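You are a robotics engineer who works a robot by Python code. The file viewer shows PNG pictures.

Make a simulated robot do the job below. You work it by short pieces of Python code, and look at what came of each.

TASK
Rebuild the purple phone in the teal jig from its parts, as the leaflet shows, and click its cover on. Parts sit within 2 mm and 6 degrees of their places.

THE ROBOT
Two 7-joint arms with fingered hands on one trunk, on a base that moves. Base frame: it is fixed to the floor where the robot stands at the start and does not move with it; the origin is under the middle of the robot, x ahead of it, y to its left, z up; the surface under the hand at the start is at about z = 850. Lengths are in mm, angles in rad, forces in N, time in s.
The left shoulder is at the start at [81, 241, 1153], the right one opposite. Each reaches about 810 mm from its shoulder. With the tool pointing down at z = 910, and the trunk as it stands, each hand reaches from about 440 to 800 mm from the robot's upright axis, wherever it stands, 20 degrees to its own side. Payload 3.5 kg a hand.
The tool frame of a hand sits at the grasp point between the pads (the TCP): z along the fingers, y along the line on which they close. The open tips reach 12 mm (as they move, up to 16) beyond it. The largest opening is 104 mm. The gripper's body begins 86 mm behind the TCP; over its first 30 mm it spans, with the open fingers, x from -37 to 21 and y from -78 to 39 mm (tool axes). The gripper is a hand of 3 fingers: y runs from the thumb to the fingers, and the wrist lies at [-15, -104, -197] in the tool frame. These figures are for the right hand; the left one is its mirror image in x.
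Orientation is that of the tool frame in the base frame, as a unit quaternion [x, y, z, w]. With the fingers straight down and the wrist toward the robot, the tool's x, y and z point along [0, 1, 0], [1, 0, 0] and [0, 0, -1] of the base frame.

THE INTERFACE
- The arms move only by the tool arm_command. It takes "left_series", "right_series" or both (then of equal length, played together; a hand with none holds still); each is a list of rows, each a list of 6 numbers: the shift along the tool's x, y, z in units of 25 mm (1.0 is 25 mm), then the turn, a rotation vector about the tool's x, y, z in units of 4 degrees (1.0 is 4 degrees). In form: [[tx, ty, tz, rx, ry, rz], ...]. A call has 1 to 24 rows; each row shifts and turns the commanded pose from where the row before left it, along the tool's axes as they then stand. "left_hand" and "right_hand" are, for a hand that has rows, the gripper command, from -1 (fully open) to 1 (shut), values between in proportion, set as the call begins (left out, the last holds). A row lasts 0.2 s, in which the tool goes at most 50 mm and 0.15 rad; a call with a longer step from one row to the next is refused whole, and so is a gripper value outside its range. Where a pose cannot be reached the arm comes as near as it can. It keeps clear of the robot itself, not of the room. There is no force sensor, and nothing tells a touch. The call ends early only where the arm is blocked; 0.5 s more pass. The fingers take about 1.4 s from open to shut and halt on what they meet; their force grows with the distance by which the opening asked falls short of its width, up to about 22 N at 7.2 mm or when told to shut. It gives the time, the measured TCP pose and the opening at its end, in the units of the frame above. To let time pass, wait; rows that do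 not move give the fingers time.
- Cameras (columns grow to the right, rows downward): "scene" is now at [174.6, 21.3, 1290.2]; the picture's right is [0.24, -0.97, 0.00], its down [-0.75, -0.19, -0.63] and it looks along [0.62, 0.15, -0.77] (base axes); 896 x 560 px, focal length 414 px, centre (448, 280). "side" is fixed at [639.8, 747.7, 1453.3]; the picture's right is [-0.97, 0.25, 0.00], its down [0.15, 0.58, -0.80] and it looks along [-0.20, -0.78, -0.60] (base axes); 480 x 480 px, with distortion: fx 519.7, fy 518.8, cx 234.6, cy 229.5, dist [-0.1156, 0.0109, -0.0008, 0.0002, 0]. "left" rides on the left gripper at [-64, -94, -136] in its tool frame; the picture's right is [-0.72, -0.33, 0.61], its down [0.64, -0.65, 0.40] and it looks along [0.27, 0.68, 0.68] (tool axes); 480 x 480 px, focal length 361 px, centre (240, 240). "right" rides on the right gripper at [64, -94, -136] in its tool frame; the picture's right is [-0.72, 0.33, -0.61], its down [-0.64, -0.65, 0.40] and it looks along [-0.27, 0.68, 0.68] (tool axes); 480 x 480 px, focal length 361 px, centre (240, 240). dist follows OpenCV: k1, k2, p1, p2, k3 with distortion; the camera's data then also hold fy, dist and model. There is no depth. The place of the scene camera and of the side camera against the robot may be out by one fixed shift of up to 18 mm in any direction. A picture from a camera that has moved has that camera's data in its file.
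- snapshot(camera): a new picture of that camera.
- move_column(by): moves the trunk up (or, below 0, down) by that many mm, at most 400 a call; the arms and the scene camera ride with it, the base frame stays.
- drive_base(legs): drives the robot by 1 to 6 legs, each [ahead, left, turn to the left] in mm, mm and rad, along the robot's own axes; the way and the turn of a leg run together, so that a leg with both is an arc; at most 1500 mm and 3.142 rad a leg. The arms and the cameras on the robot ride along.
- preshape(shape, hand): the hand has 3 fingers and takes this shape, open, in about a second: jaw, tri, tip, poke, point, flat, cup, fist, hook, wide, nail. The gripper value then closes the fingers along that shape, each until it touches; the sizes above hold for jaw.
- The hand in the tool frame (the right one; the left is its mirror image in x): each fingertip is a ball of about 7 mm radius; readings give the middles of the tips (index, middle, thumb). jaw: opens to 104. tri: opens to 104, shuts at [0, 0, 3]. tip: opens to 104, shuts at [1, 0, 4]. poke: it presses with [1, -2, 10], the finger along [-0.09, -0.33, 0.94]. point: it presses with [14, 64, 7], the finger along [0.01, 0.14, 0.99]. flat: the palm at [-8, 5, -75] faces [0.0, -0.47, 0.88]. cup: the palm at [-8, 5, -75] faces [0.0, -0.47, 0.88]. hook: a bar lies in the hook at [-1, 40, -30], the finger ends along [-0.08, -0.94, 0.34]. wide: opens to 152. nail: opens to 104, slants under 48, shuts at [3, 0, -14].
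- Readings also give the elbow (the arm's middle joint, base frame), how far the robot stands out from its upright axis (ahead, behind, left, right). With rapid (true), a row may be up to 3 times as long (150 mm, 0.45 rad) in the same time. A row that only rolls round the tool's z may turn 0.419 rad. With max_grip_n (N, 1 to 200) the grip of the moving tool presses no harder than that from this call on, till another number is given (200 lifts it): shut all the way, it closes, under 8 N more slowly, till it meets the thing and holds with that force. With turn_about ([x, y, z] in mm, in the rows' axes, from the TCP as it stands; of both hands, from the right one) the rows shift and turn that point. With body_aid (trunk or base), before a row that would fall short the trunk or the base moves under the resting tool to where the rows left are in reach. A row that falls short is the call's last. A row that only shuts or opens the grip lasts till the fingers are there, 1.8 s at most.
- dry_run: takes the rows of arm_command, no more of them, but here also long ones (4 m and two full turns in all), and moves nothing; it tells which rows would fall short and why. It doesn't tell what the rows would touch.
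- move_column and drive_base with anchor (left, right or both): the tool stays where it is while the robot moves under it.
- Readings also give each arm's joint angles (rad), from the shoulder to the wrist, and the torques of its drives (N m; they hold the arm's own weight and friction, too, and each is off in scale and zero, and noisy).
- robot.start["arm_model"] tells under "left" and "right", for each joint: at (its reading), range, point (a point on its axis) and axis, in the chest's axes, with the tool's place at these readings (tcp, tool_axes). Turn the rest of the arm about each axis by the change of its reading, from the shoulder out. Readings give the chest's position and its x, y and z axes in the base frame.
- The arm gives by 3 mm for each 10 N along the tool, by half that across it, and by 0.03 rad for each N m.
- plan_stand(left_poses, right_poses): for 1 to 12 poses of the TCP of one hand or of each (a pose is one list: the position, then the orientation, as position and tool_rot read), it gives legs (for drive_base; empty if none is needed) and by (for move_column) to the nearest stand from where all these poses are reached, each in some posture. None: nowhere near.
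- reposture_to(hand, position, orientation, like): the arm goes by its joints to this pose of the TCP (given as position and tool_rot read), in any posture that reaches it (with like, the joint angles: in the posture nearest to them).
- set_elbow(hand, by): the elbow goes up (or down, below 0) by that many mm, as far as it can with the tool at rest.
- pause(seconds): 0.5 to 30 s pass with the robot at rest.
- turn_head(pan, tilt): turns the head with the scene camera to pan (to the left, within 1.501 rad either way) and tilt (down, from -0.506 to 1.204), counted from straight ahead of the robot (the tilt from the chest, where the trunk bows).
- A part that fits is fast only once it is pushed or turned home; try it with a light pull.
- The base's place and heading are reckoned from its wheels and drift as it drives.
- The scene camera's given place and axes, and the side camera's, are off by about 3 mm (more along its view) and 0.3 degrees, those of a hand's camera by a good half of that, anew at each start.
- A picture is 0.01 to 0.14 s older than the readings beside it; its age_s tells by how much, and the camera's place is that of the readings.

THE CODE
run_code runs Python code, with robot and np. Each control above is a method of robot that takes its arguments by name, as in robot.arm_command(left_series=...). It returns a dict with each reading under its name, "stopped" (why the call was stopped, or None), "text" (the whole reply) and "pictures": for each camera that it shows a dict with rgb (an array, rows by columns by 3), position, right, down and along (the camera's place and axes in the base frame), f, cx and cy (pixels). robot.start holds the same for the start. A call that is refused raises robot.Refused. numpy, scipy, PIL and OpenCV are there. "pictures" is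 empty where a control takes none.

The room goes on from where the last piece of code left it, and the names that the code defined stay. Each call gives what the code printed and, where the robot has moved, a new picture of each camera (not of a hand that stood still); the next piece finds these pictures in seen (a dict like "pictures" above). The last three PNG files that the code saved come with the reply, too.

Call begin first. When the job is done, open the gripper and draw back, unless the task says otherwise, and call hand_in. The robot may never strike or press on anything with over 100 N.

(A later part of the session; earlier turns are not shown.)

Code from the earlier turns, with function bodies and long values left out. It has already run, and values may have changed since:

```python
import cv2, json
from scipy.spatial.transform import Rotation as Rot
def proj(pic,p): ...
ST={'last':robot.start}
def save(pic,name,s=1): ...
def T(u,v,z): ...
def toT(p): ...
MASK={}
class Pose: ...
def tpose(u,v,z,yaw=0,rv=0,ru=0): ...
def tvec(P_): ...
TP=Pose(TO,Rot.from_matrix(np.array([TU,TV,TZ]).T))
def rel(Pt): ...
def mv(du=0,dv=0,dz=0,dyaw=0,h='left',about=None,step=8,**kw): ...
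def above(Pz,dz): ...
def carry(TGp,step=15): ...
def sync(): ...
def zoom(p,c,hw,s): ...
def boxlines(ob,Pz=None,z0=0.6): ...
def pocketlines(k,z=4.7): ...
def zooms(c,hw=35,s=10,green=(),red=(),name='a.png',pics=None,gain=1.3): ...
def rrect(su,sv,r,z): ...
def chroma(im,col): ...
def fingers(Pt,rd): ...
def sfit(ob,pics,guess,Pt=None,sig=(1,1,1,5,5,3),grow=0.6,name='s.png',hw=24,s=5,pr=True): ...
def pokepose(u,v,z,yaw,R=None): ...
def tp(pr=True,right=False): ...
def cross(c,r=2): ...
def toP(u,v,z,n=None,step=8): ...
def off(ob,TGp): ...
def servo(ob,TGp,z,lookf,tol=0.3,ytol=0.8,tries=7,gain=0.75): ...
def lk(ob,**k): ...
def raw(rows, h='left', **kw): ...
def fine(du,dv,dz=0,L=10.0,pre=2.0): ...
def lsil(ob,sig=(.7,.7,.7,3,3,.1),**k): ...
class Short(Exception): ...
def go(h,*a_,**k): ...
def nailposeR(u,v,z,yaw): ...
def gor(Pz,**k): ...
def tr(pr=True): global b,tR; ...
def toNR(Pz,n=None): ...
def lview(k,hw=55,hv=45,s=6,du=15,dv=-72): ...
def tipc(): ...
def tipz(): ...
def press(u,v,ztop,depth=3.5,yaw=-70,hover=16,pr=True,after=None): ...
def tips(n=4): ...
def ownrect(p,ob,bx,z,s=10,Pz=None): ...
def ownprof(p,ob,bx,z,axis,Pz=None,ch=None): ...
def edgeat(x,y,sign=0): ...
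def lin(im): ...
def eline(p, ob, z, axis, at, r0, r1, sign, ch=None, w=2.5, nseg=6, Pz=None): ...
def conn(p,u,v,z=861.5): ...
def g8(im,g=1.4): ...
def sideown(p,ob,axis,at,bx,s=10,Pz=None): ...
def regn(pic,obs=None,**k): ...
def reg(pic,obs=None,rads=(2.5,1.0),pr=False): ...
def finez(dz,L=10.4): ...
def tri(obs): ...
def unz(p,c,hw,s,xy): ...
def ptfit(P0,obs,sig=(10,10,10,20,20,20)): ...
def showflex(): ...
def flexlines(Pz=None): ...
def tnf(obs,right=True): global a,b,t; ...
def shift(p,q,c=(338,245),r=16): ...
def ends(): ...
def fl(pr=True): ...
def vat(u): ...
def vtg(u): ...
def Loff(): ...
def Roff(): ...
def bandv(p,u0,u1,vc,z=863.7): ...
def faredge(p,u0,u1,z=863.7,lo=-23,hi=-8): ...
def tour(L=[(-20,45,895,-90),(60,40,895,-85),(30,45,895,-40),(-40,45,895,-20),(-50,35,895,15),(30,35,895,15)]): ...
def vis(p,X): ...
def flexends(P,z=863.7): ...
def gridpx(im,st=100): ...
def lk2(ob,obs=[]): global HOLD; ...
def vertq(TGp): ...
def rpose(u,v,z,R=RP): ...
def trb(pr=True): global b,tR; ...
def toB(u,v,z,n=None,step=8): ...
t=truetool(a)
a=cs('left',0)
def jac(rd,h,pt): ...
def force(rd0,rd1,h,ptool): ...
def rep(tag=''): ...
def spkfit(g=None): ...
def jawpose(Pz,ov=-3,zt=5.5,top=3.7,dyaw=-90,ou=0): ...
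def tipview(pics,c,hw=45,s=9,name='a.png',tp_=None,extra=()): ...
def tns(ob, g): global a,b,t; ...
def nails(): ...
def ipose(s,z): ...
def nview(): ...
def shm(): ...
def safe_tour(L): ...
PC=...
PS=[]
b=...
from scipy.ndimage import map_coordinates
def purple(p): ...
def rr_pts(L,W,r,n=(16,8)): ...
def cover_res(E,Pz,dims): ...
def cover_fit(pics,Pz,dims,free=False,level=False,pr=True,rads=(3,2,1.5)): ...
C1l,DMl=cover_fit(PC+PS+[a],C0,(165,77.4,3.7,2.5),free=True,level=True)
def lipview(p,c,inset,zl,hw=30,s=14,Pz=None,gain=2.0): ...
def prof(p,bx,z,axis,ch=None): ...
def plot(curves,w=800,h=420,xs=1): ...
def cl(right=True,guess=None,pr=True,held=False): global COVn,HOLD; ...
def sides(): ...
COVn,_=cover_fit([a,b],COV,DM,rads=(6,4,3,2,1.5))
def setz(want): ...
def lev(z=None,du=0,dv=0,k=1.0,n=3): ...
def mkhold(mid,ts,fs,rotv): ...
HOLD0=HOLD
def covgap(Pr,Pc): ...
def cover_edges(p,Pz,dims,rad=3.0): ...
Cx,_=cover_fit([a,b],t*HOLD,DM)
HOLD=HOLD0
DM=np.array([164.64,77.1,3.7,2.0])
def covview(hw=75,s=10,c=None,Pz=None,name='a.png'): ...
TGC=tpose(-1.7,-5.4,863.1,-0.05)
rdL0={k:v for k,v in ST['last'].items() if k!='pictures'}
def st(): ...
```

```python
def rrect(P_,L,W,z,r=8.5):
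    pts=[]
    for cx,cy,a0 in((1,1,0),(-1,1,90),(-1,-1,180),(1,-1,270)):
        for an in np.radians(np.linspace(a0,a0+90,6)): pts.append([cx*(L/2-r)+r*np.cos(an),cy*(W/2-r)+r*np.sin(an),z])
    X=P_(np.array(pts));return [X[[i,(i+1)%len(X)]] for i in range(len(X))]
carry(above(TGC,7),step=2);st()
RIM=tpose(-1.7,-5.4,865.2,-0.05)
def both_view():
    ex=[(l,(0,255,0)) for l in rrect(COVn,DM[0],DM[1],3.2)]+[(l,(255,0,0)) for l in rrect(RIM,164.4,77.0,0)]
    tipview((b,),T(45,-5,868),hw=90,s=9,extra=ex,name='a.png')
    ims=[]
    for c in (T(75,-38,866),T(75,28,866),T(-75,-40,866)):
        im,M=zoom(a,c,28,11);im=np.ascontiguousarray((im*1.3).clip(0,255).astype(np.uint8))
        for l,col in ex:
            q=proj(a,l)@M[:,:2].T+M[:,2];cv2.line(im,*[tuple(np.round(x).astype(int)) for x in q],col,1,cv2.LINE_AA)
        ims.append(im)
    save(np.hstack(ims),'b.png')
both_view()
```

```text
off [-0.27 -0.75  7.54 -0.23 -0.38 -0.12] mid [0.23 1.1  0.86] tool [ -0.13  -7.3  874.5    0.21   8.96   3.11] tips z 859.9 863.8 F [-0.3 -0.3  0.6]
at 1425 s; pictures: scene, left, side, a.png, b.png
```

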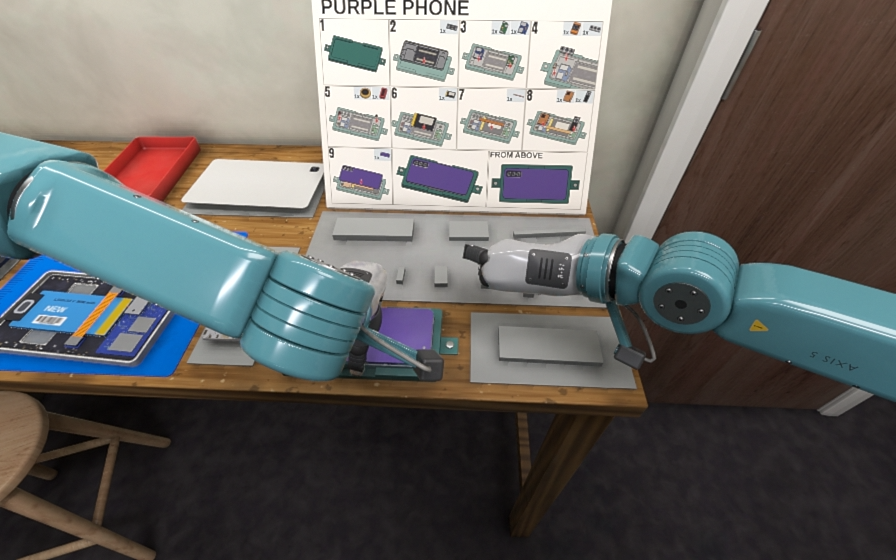

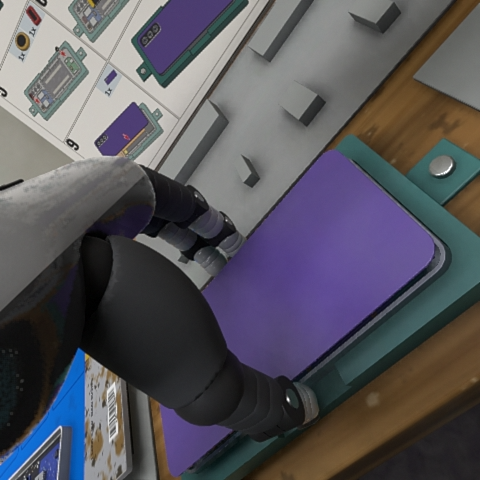

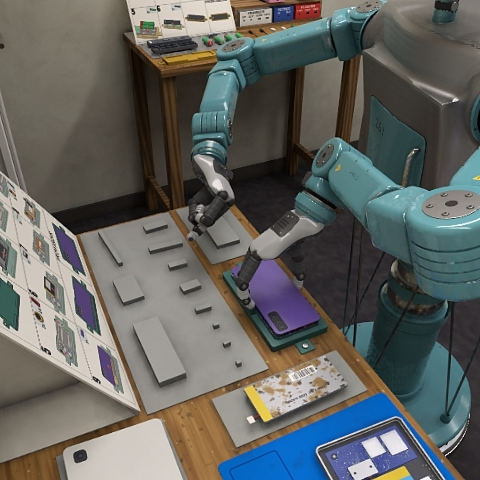

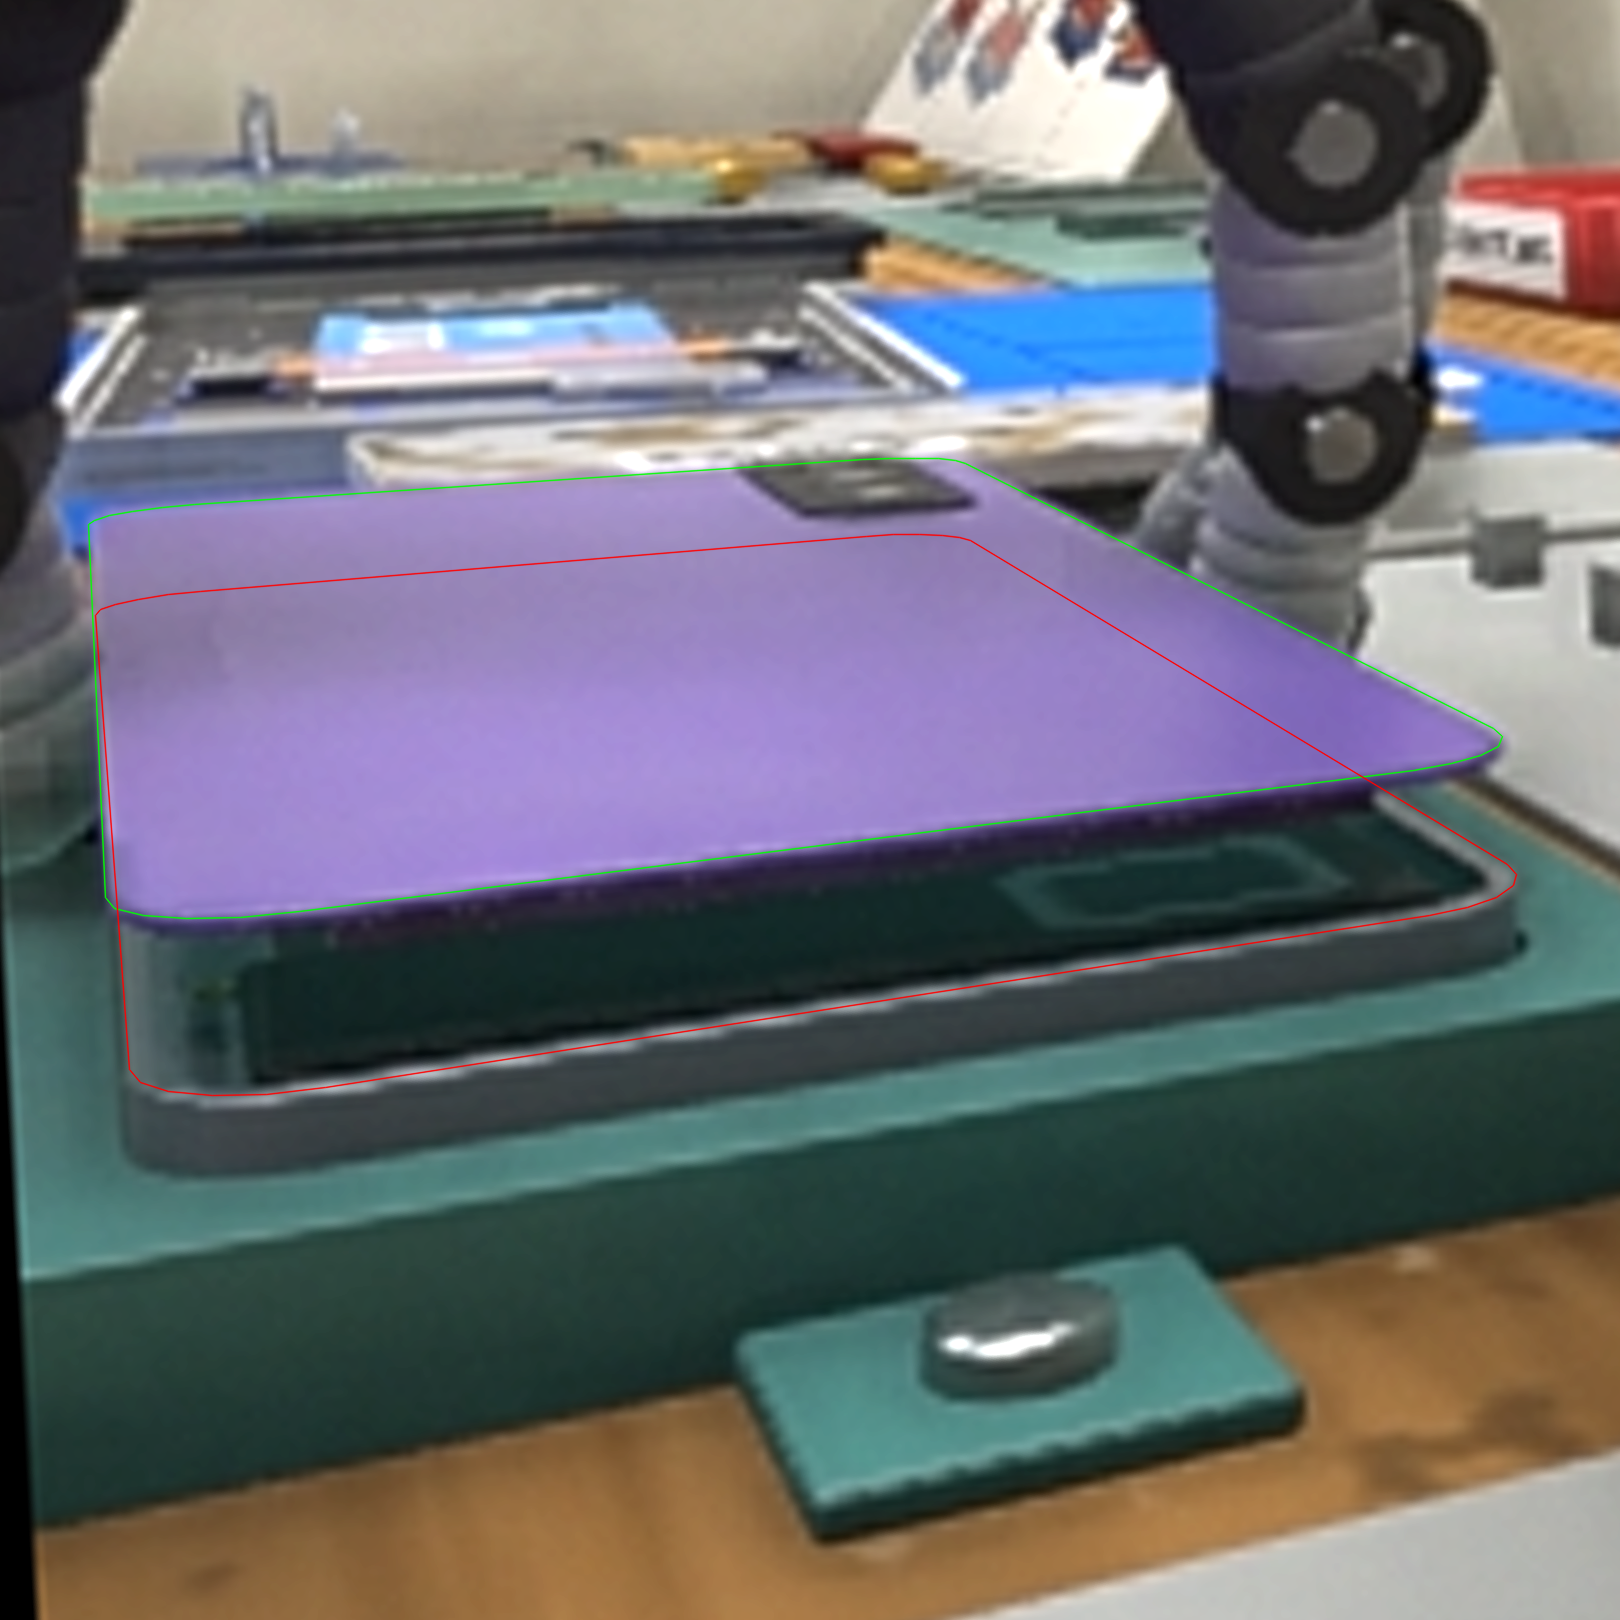

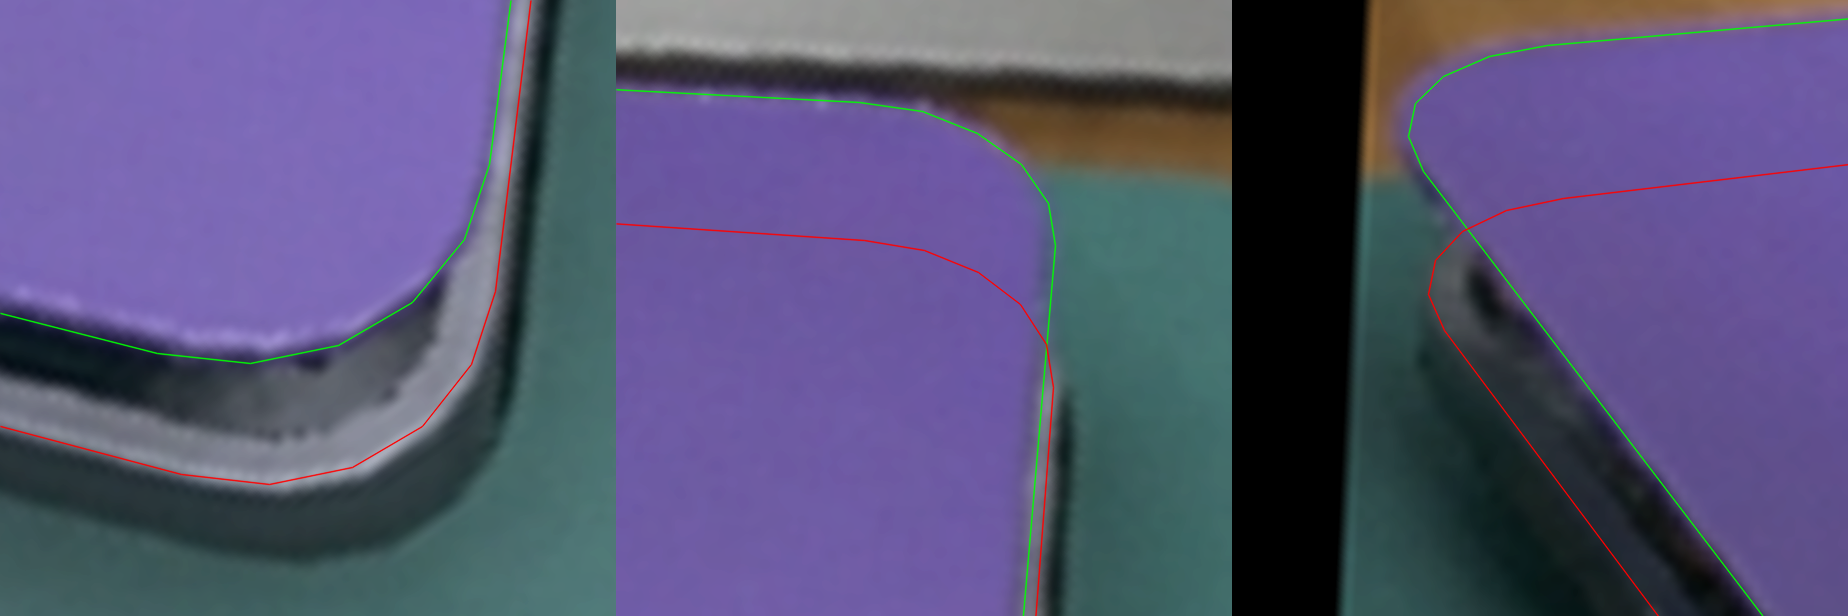

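```python
Pn=Pose(TGC.p+[0,0,6.5],TP.R*Rot.from_euler('ZYX',[-0.05,0,-1.5],degrees=True)*TP.R.inv()*tpose(0,0,0,0).R)
print(tvec(Pn))
carry(Pn,step=2);st()
o=tvec(COVn)-tvec(TGC)
if max(abs(o[0]),abs(o[1]))>0.25:
    fine(-o[0],-o[1]);st()
```

```text
[ -1.7   -5.4  869.6   -0.05   0.    -1.5 ]
off [ 0.62  0.51  6.32 -0.23 -0.05 -1.72] mid [0.08 1.13 0.9 ] tool [  0.64  -5.96 873.36  -0.04   9.43   1.73] tips z 859.9 861.5 F [-0.2  0.3  0.3]
off [-0.92 -0.82  6.07 -0.19 -0.45 -0.95] mid [0.29 1.19 1.29] tool [ -0.66  -7.41 873.47   0.01   9.34   1.86] tips z 859.9 861.7 F [-0.  -0.7  0.6]
at 1429 s; pictures: scene, side
```

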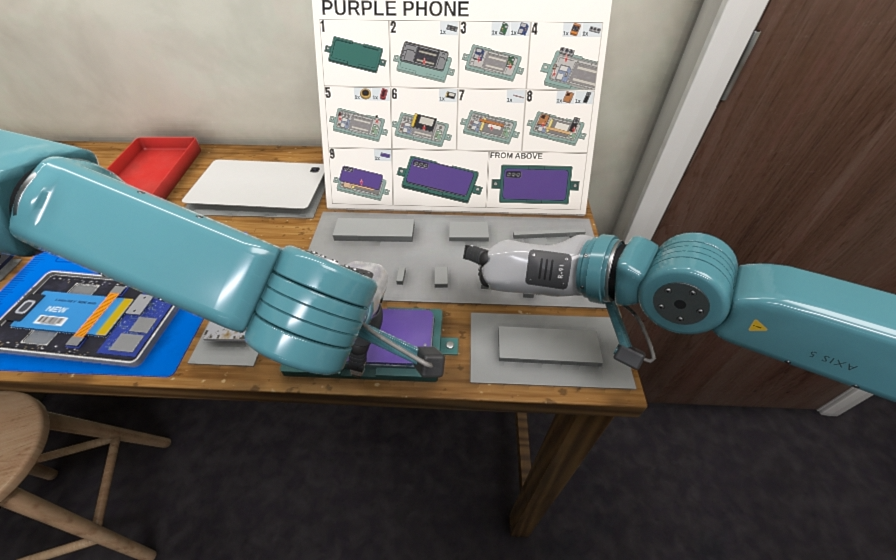

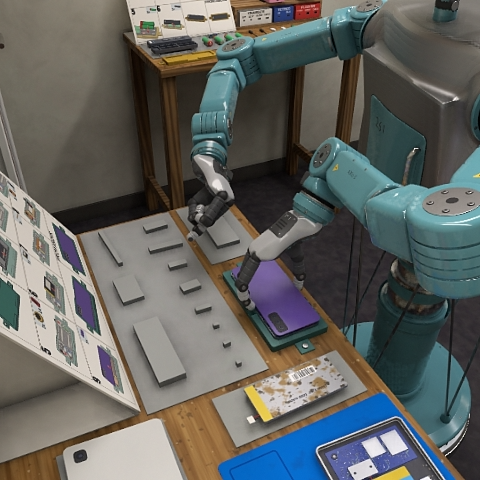

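```python
raw([[-1.04,1.04,0,0,0,0]]);st()
both_view()
```

```text
off [ 0.22  0.11  5.98 -0.3  -0.36 -0.77] mid [0.16 1.17 1.33] tool [  0.37  -6.48 873.44  -0.03   9.33   1.84] tips z 859.9 861.6 F [-0.4  0.   0.4]
at 1430 s; pictures: scene, side, a.png, b.png
```

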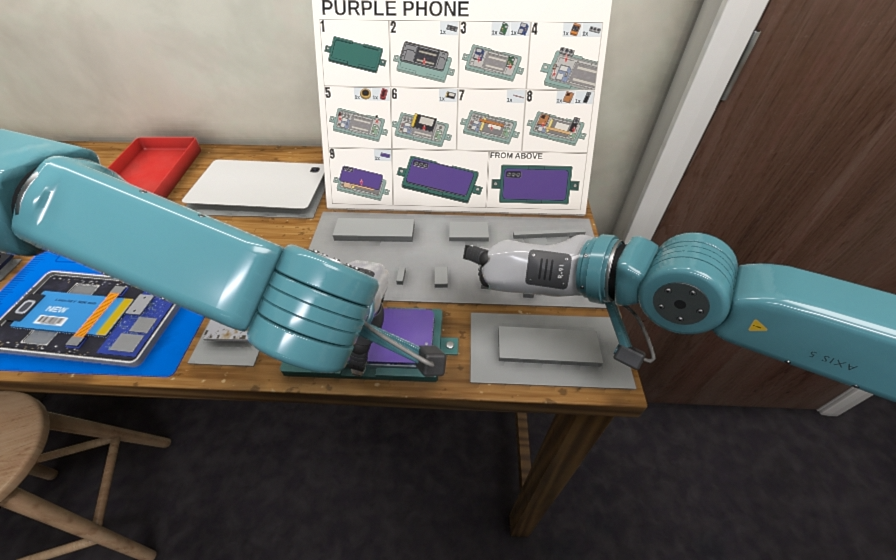

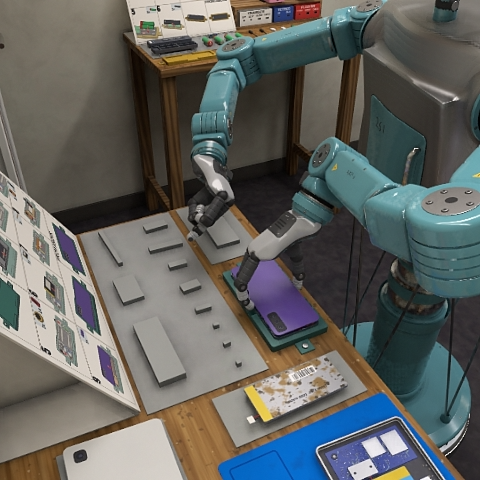

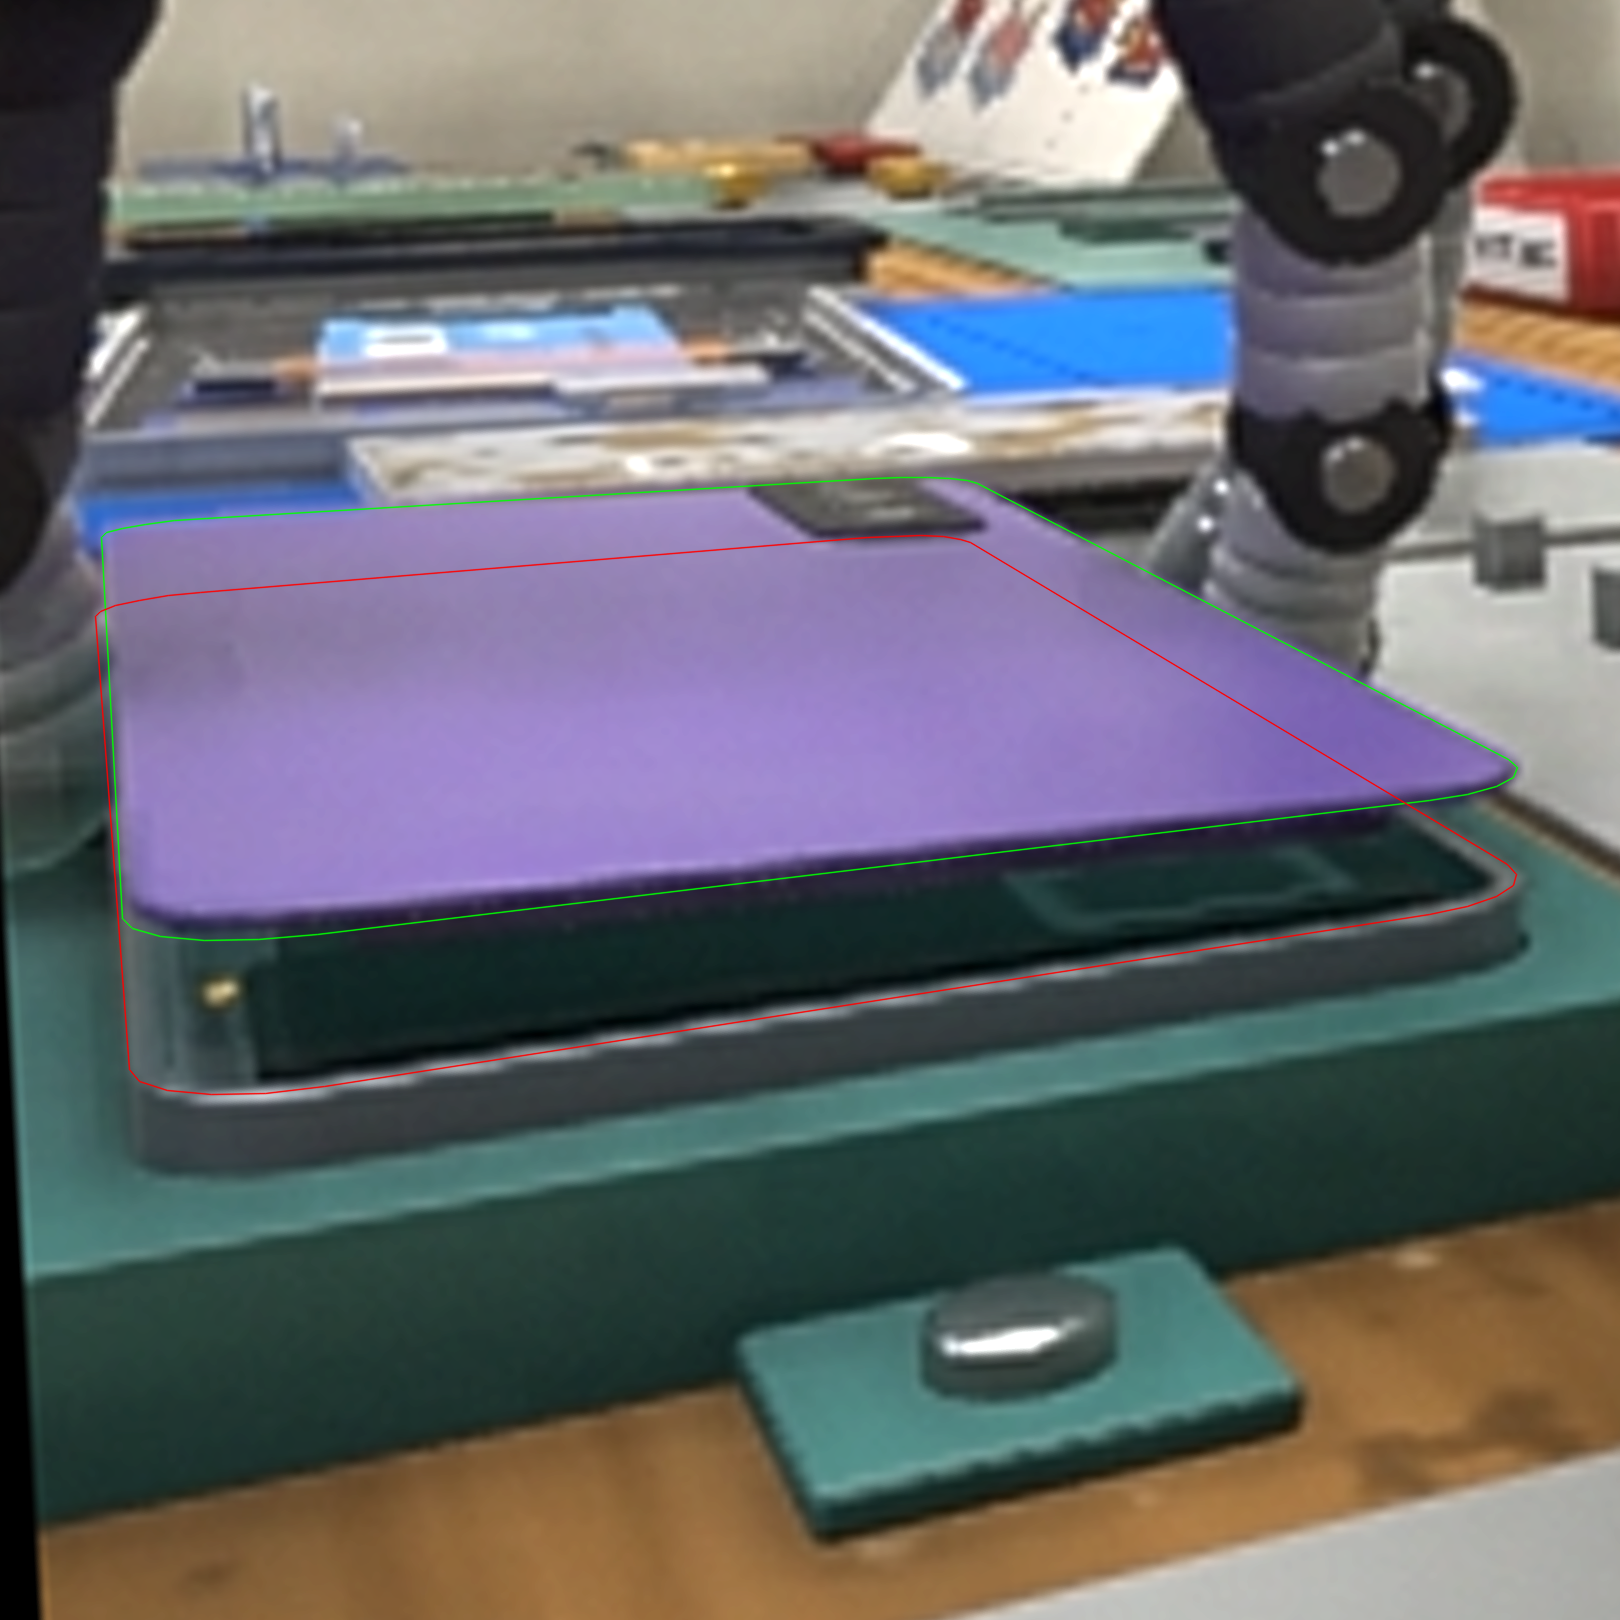

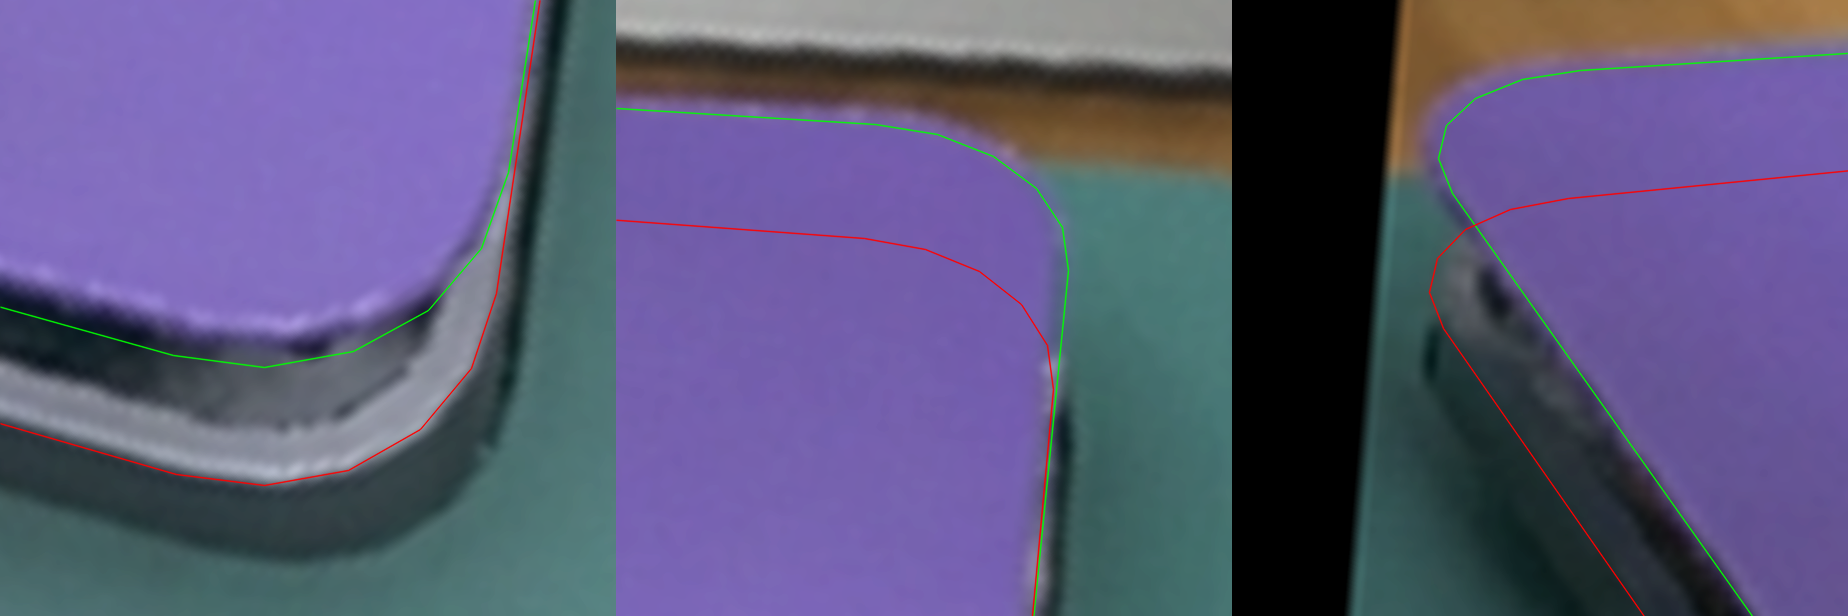

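```python
_ce=cover_edges
def imedge(p,Pz,x,n,z,im,R_,sign,mk):
    c=np.array(p['position']);tg=np.array([-n[1],n[0]])
    X=Pz(np.array([np.r_[x-tg,z],np.r_[x+tg,z],np.r_[x+n,z]]))
    if ((X-c)@p['along']).min()<30: return
    q=proj(p,X);q0=(q[0]+q[1])/2;e=q[1]-q[0];e/=np.linalg.norm(e);m=np.array([-e[1],e[0]])
    if m@(q[2]-q0)<0:m=-m
    s=np.arange(-R_,R_+.01,0.1);Q=q0+s[:,None,None]*m+np.array([-3,-2,-1,0,1,2,3.])[None,:,None]*e
    if Q.min()<2 or Q.max()>477 or not mk[np.round(Q[...,1]).astype(int),np.round(Q[...,0]).astype(int)].all(): return
    pr=map_coordinates(im,[Q[...,1],Q[...,0]],order=3).mean(1);g=np.gradient(pr,s)*sign
    if g.max()<8 or np.argmax(g) in(0,len(s)-1): return
    d=edgeat(s,pr,sign);px=q0+m*d
    ray=np.array(p['along'])+np.array(p['right'])*(px[0]-p['cx'])/p['f']+np.array(p['down'])*(px[1]-p['cy'])/p['f']
    return c,ray/np.linalg.norm(ray),np.linalg.norm(X[0]-c)
def cover_edges(p,Pz,dims,rad=3.0):
    L,W,zt,zb=dims;P,N=rr_pts(L,W,9);cam=Pz.inv()(np.array(p['position']));im=np.asarray(p['rgb']).astype(float)[...,2];mk=p.get('mask',MASK[p['cam']]);out=_ce(p,Pz,dims,rad)
    for x,n in zip(P,N):
        dn_=(cam[:2]-x)@n
        if dn_>0 and (cam[2]-zb)<dn_*0.5:
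            r=imedge(p,Pz,x,n,zt,im,max(rad*1.8,2.5),-1,mk)
            if r: out.append((r[0],r[1],n,False,r[2]))
    return out
def groups(pics,Pz):
    for p in pics:
        E=cover_edges(p,Pz,DM,1.5);r=cover_res(E,Pz,DM);n=np.array([e[2] for e in E])
        print(p['cam'],{nm:(int(k.sum()),round(float(np.median(r[k])),2),round(float(r[k].std()),2)) for nm,k in (('L',n[:,0]<0),('R',n[:,0]>0),('near',n[:,1]<0),('far',n[:,1]>0)) if k.any()})
Cc,_=cover_fit(PC+PS,tpose(-27.52,183.91,861.02,-1.76),DM,level=True);groups(PS,Cc)
groups([a,b],COVn)
COVn,_=cover_fit([a,b],COVn,DM,rads=(3,2,1.5,1.5));HOLD=t.inv()*COVn;groups([a,b],COVn);print(np.round(tvec(COVn)-tvec(TGC),2));sides()
both_view()
```

```text
cover [-27.53 183.94 860.88  -1.77   0.04   0.18] dims [164.64  77.1    3.7    2.  ] n [21, 26, 30, 33, 23, 33, 25, 46, 42] med 0.04 sd [0.02 0.02 0.02 0.03 0.02 0.02]
right {'L': (8, 0.13, 0.23), 'R': (8, 0.02, 0.03), 'near': (16, 0.08, 0.04), 'far': (14, 0.05, 0.19)}
right {'L': (4, 0.15, 0.19), 'R': (8, -0.02, 0.04), 'near': (14, 0.01, 0.05), 'far': (16, 0.05, 0.06)}
left {'L': (4, 0.01, 0.05), 'R': (8, 0.01, 0.12), 'near': (11, -0.05, 0.67), 'far': (5, 0.18, 0.12)}
right {'L': (4, -0.06, 0.01), 'R': (8, -0.37, 0.2), 'near': (14, 0.05, 0.09), 'far': (16, -0.1, 0.2)}
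cover [ -1.47  -5.27 869.24  -0.15  -0.5   -1.34] dims [164.64  77.1    3.7    2.  ] n [25, 44] med 0.08 sd [0.04 0.04 0.04 0.08 0.03 0.05]
left {'L': (4, -0.02, 0.02), 'R': (8, -0.01, 0.08), 'near': (8, -0.06, 0.18), 'far': (5, 0.09, 0.08)}
right {'L': (5, -0.04, 0.15), 'R': (8, 0.02, 0.04), 'near': (15, 0.1, 0.12), 'far': (16, -0.03, 0.26)}
[ 0.23  0.13  6.14 -0.1  -0.5  -1.34]
   thumb side [  0.42 -37.31  -0.94] finger side [-0.05 39.78  3.28] [[-6.3, 45.3, 3.9], [10.5, 44.1, 3.7], [-0.7, -45.1, 2.7]]
at 1430 s; pictures: a.png, b.png
```

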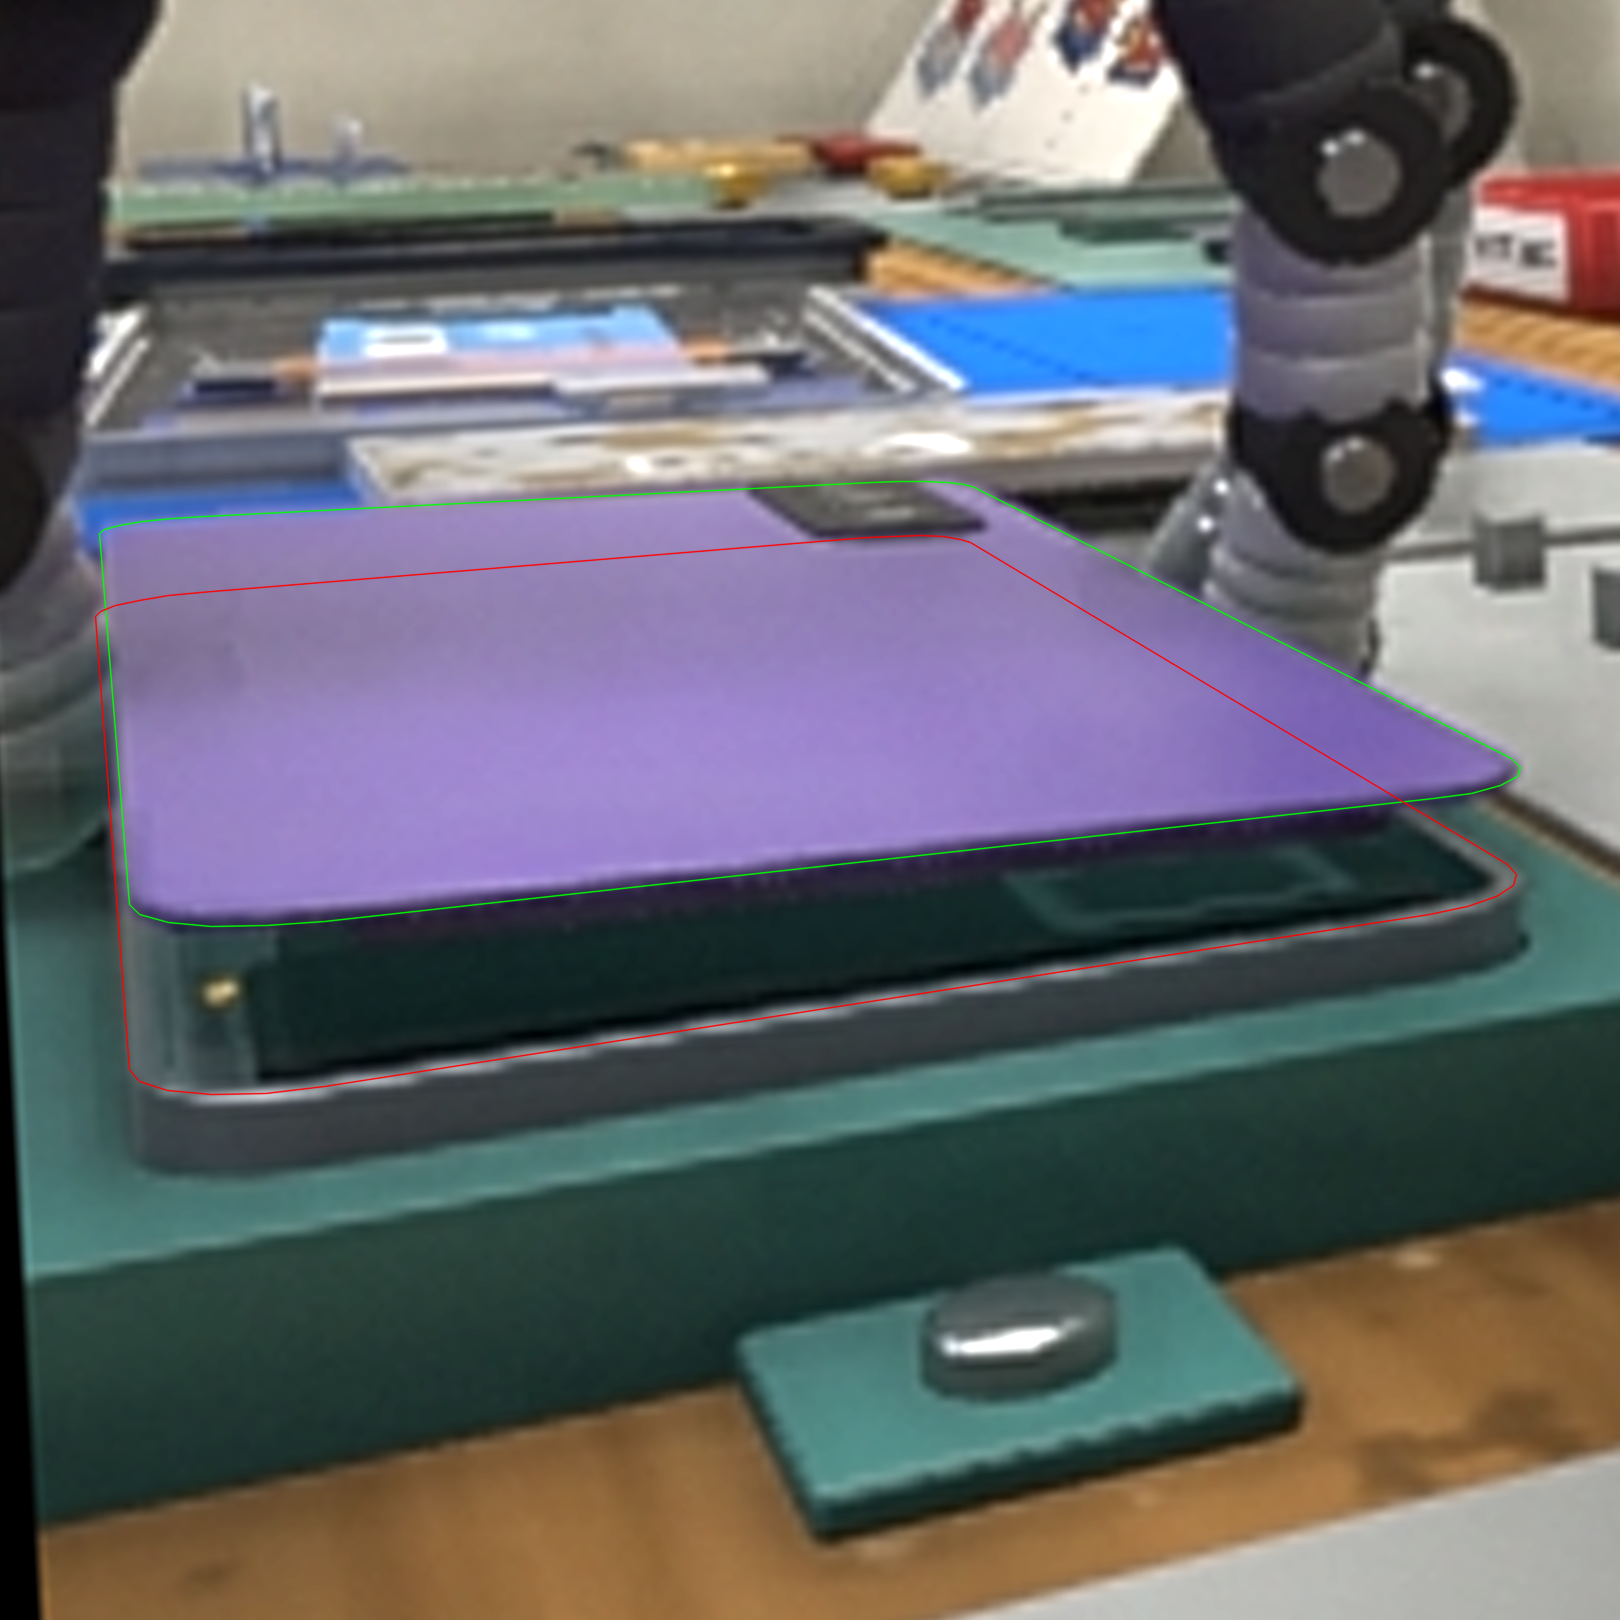

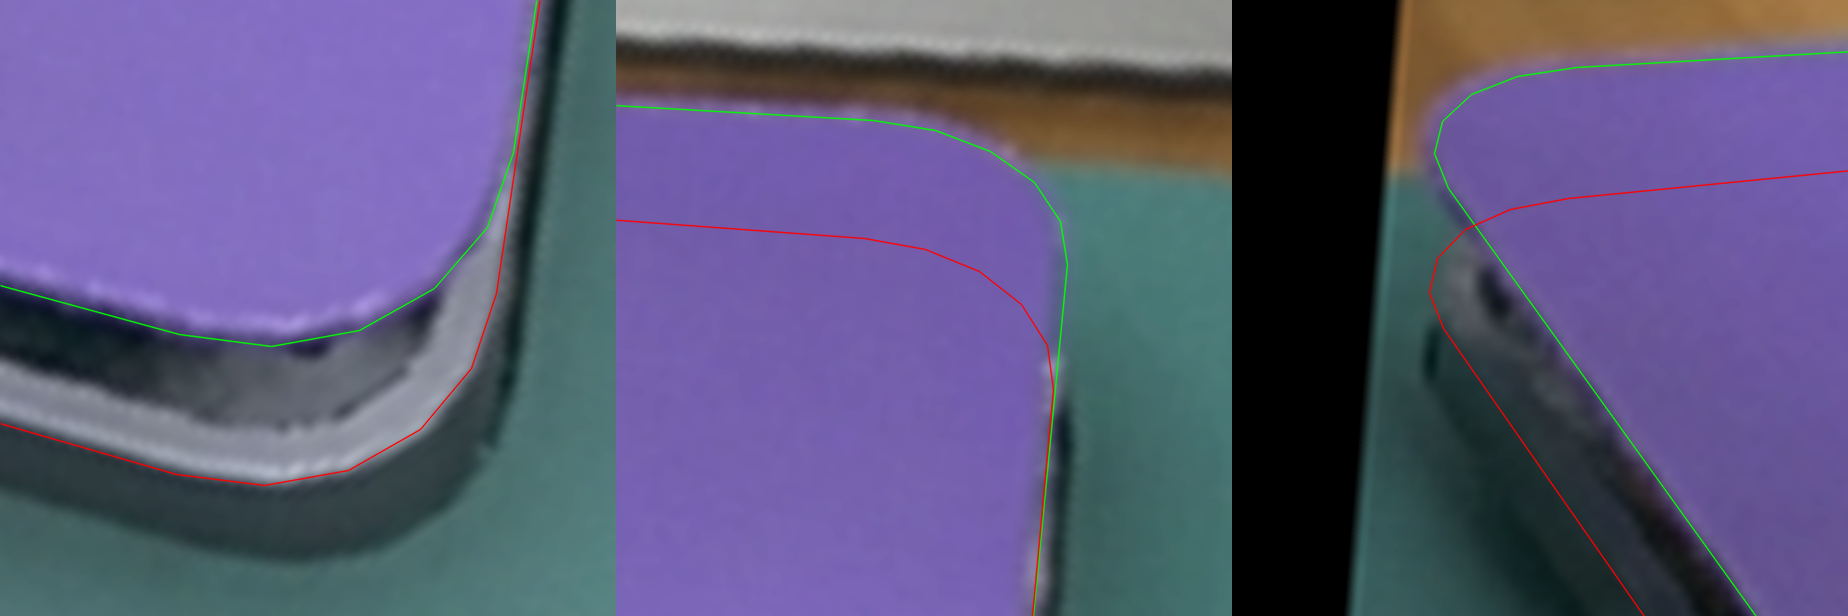

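```python
for k in range(3):
    raw([[0,0,1.04,0,0,0]]);st()
both_view()
```

```text
off [ 0.15  0.01  5.19 -0.2  -0.49 -1.11] mid [0.19 1.16 1.18] tool [  0.3   -6.53 872.49  -0.02   9.33   1.83] tips z 858.9 860.7 F [ 0.  -0.3  0.5]
off [ 0.18  0.58  3.99 -0.08 -2.4  -1.42] mid [0.27 1.   1.5 ] tool [  0.36  -5.79 871.65  -0.03   9.33   1.8 ] tips z 858.1 859.8 F [-0.5  0.5  0.1]
off [ 0.23  0.29  3.06 -0.08 -1.77 -1.37] mid [0.16 0.9  1.61] tool [  0.34  -5.99 870.83  -0.01   9.33   1.82] tips z 857.3 859.0 F [-0.   0.3 -0.2]
at 1432 s; pictures: scene, side, a.png, b.png
```

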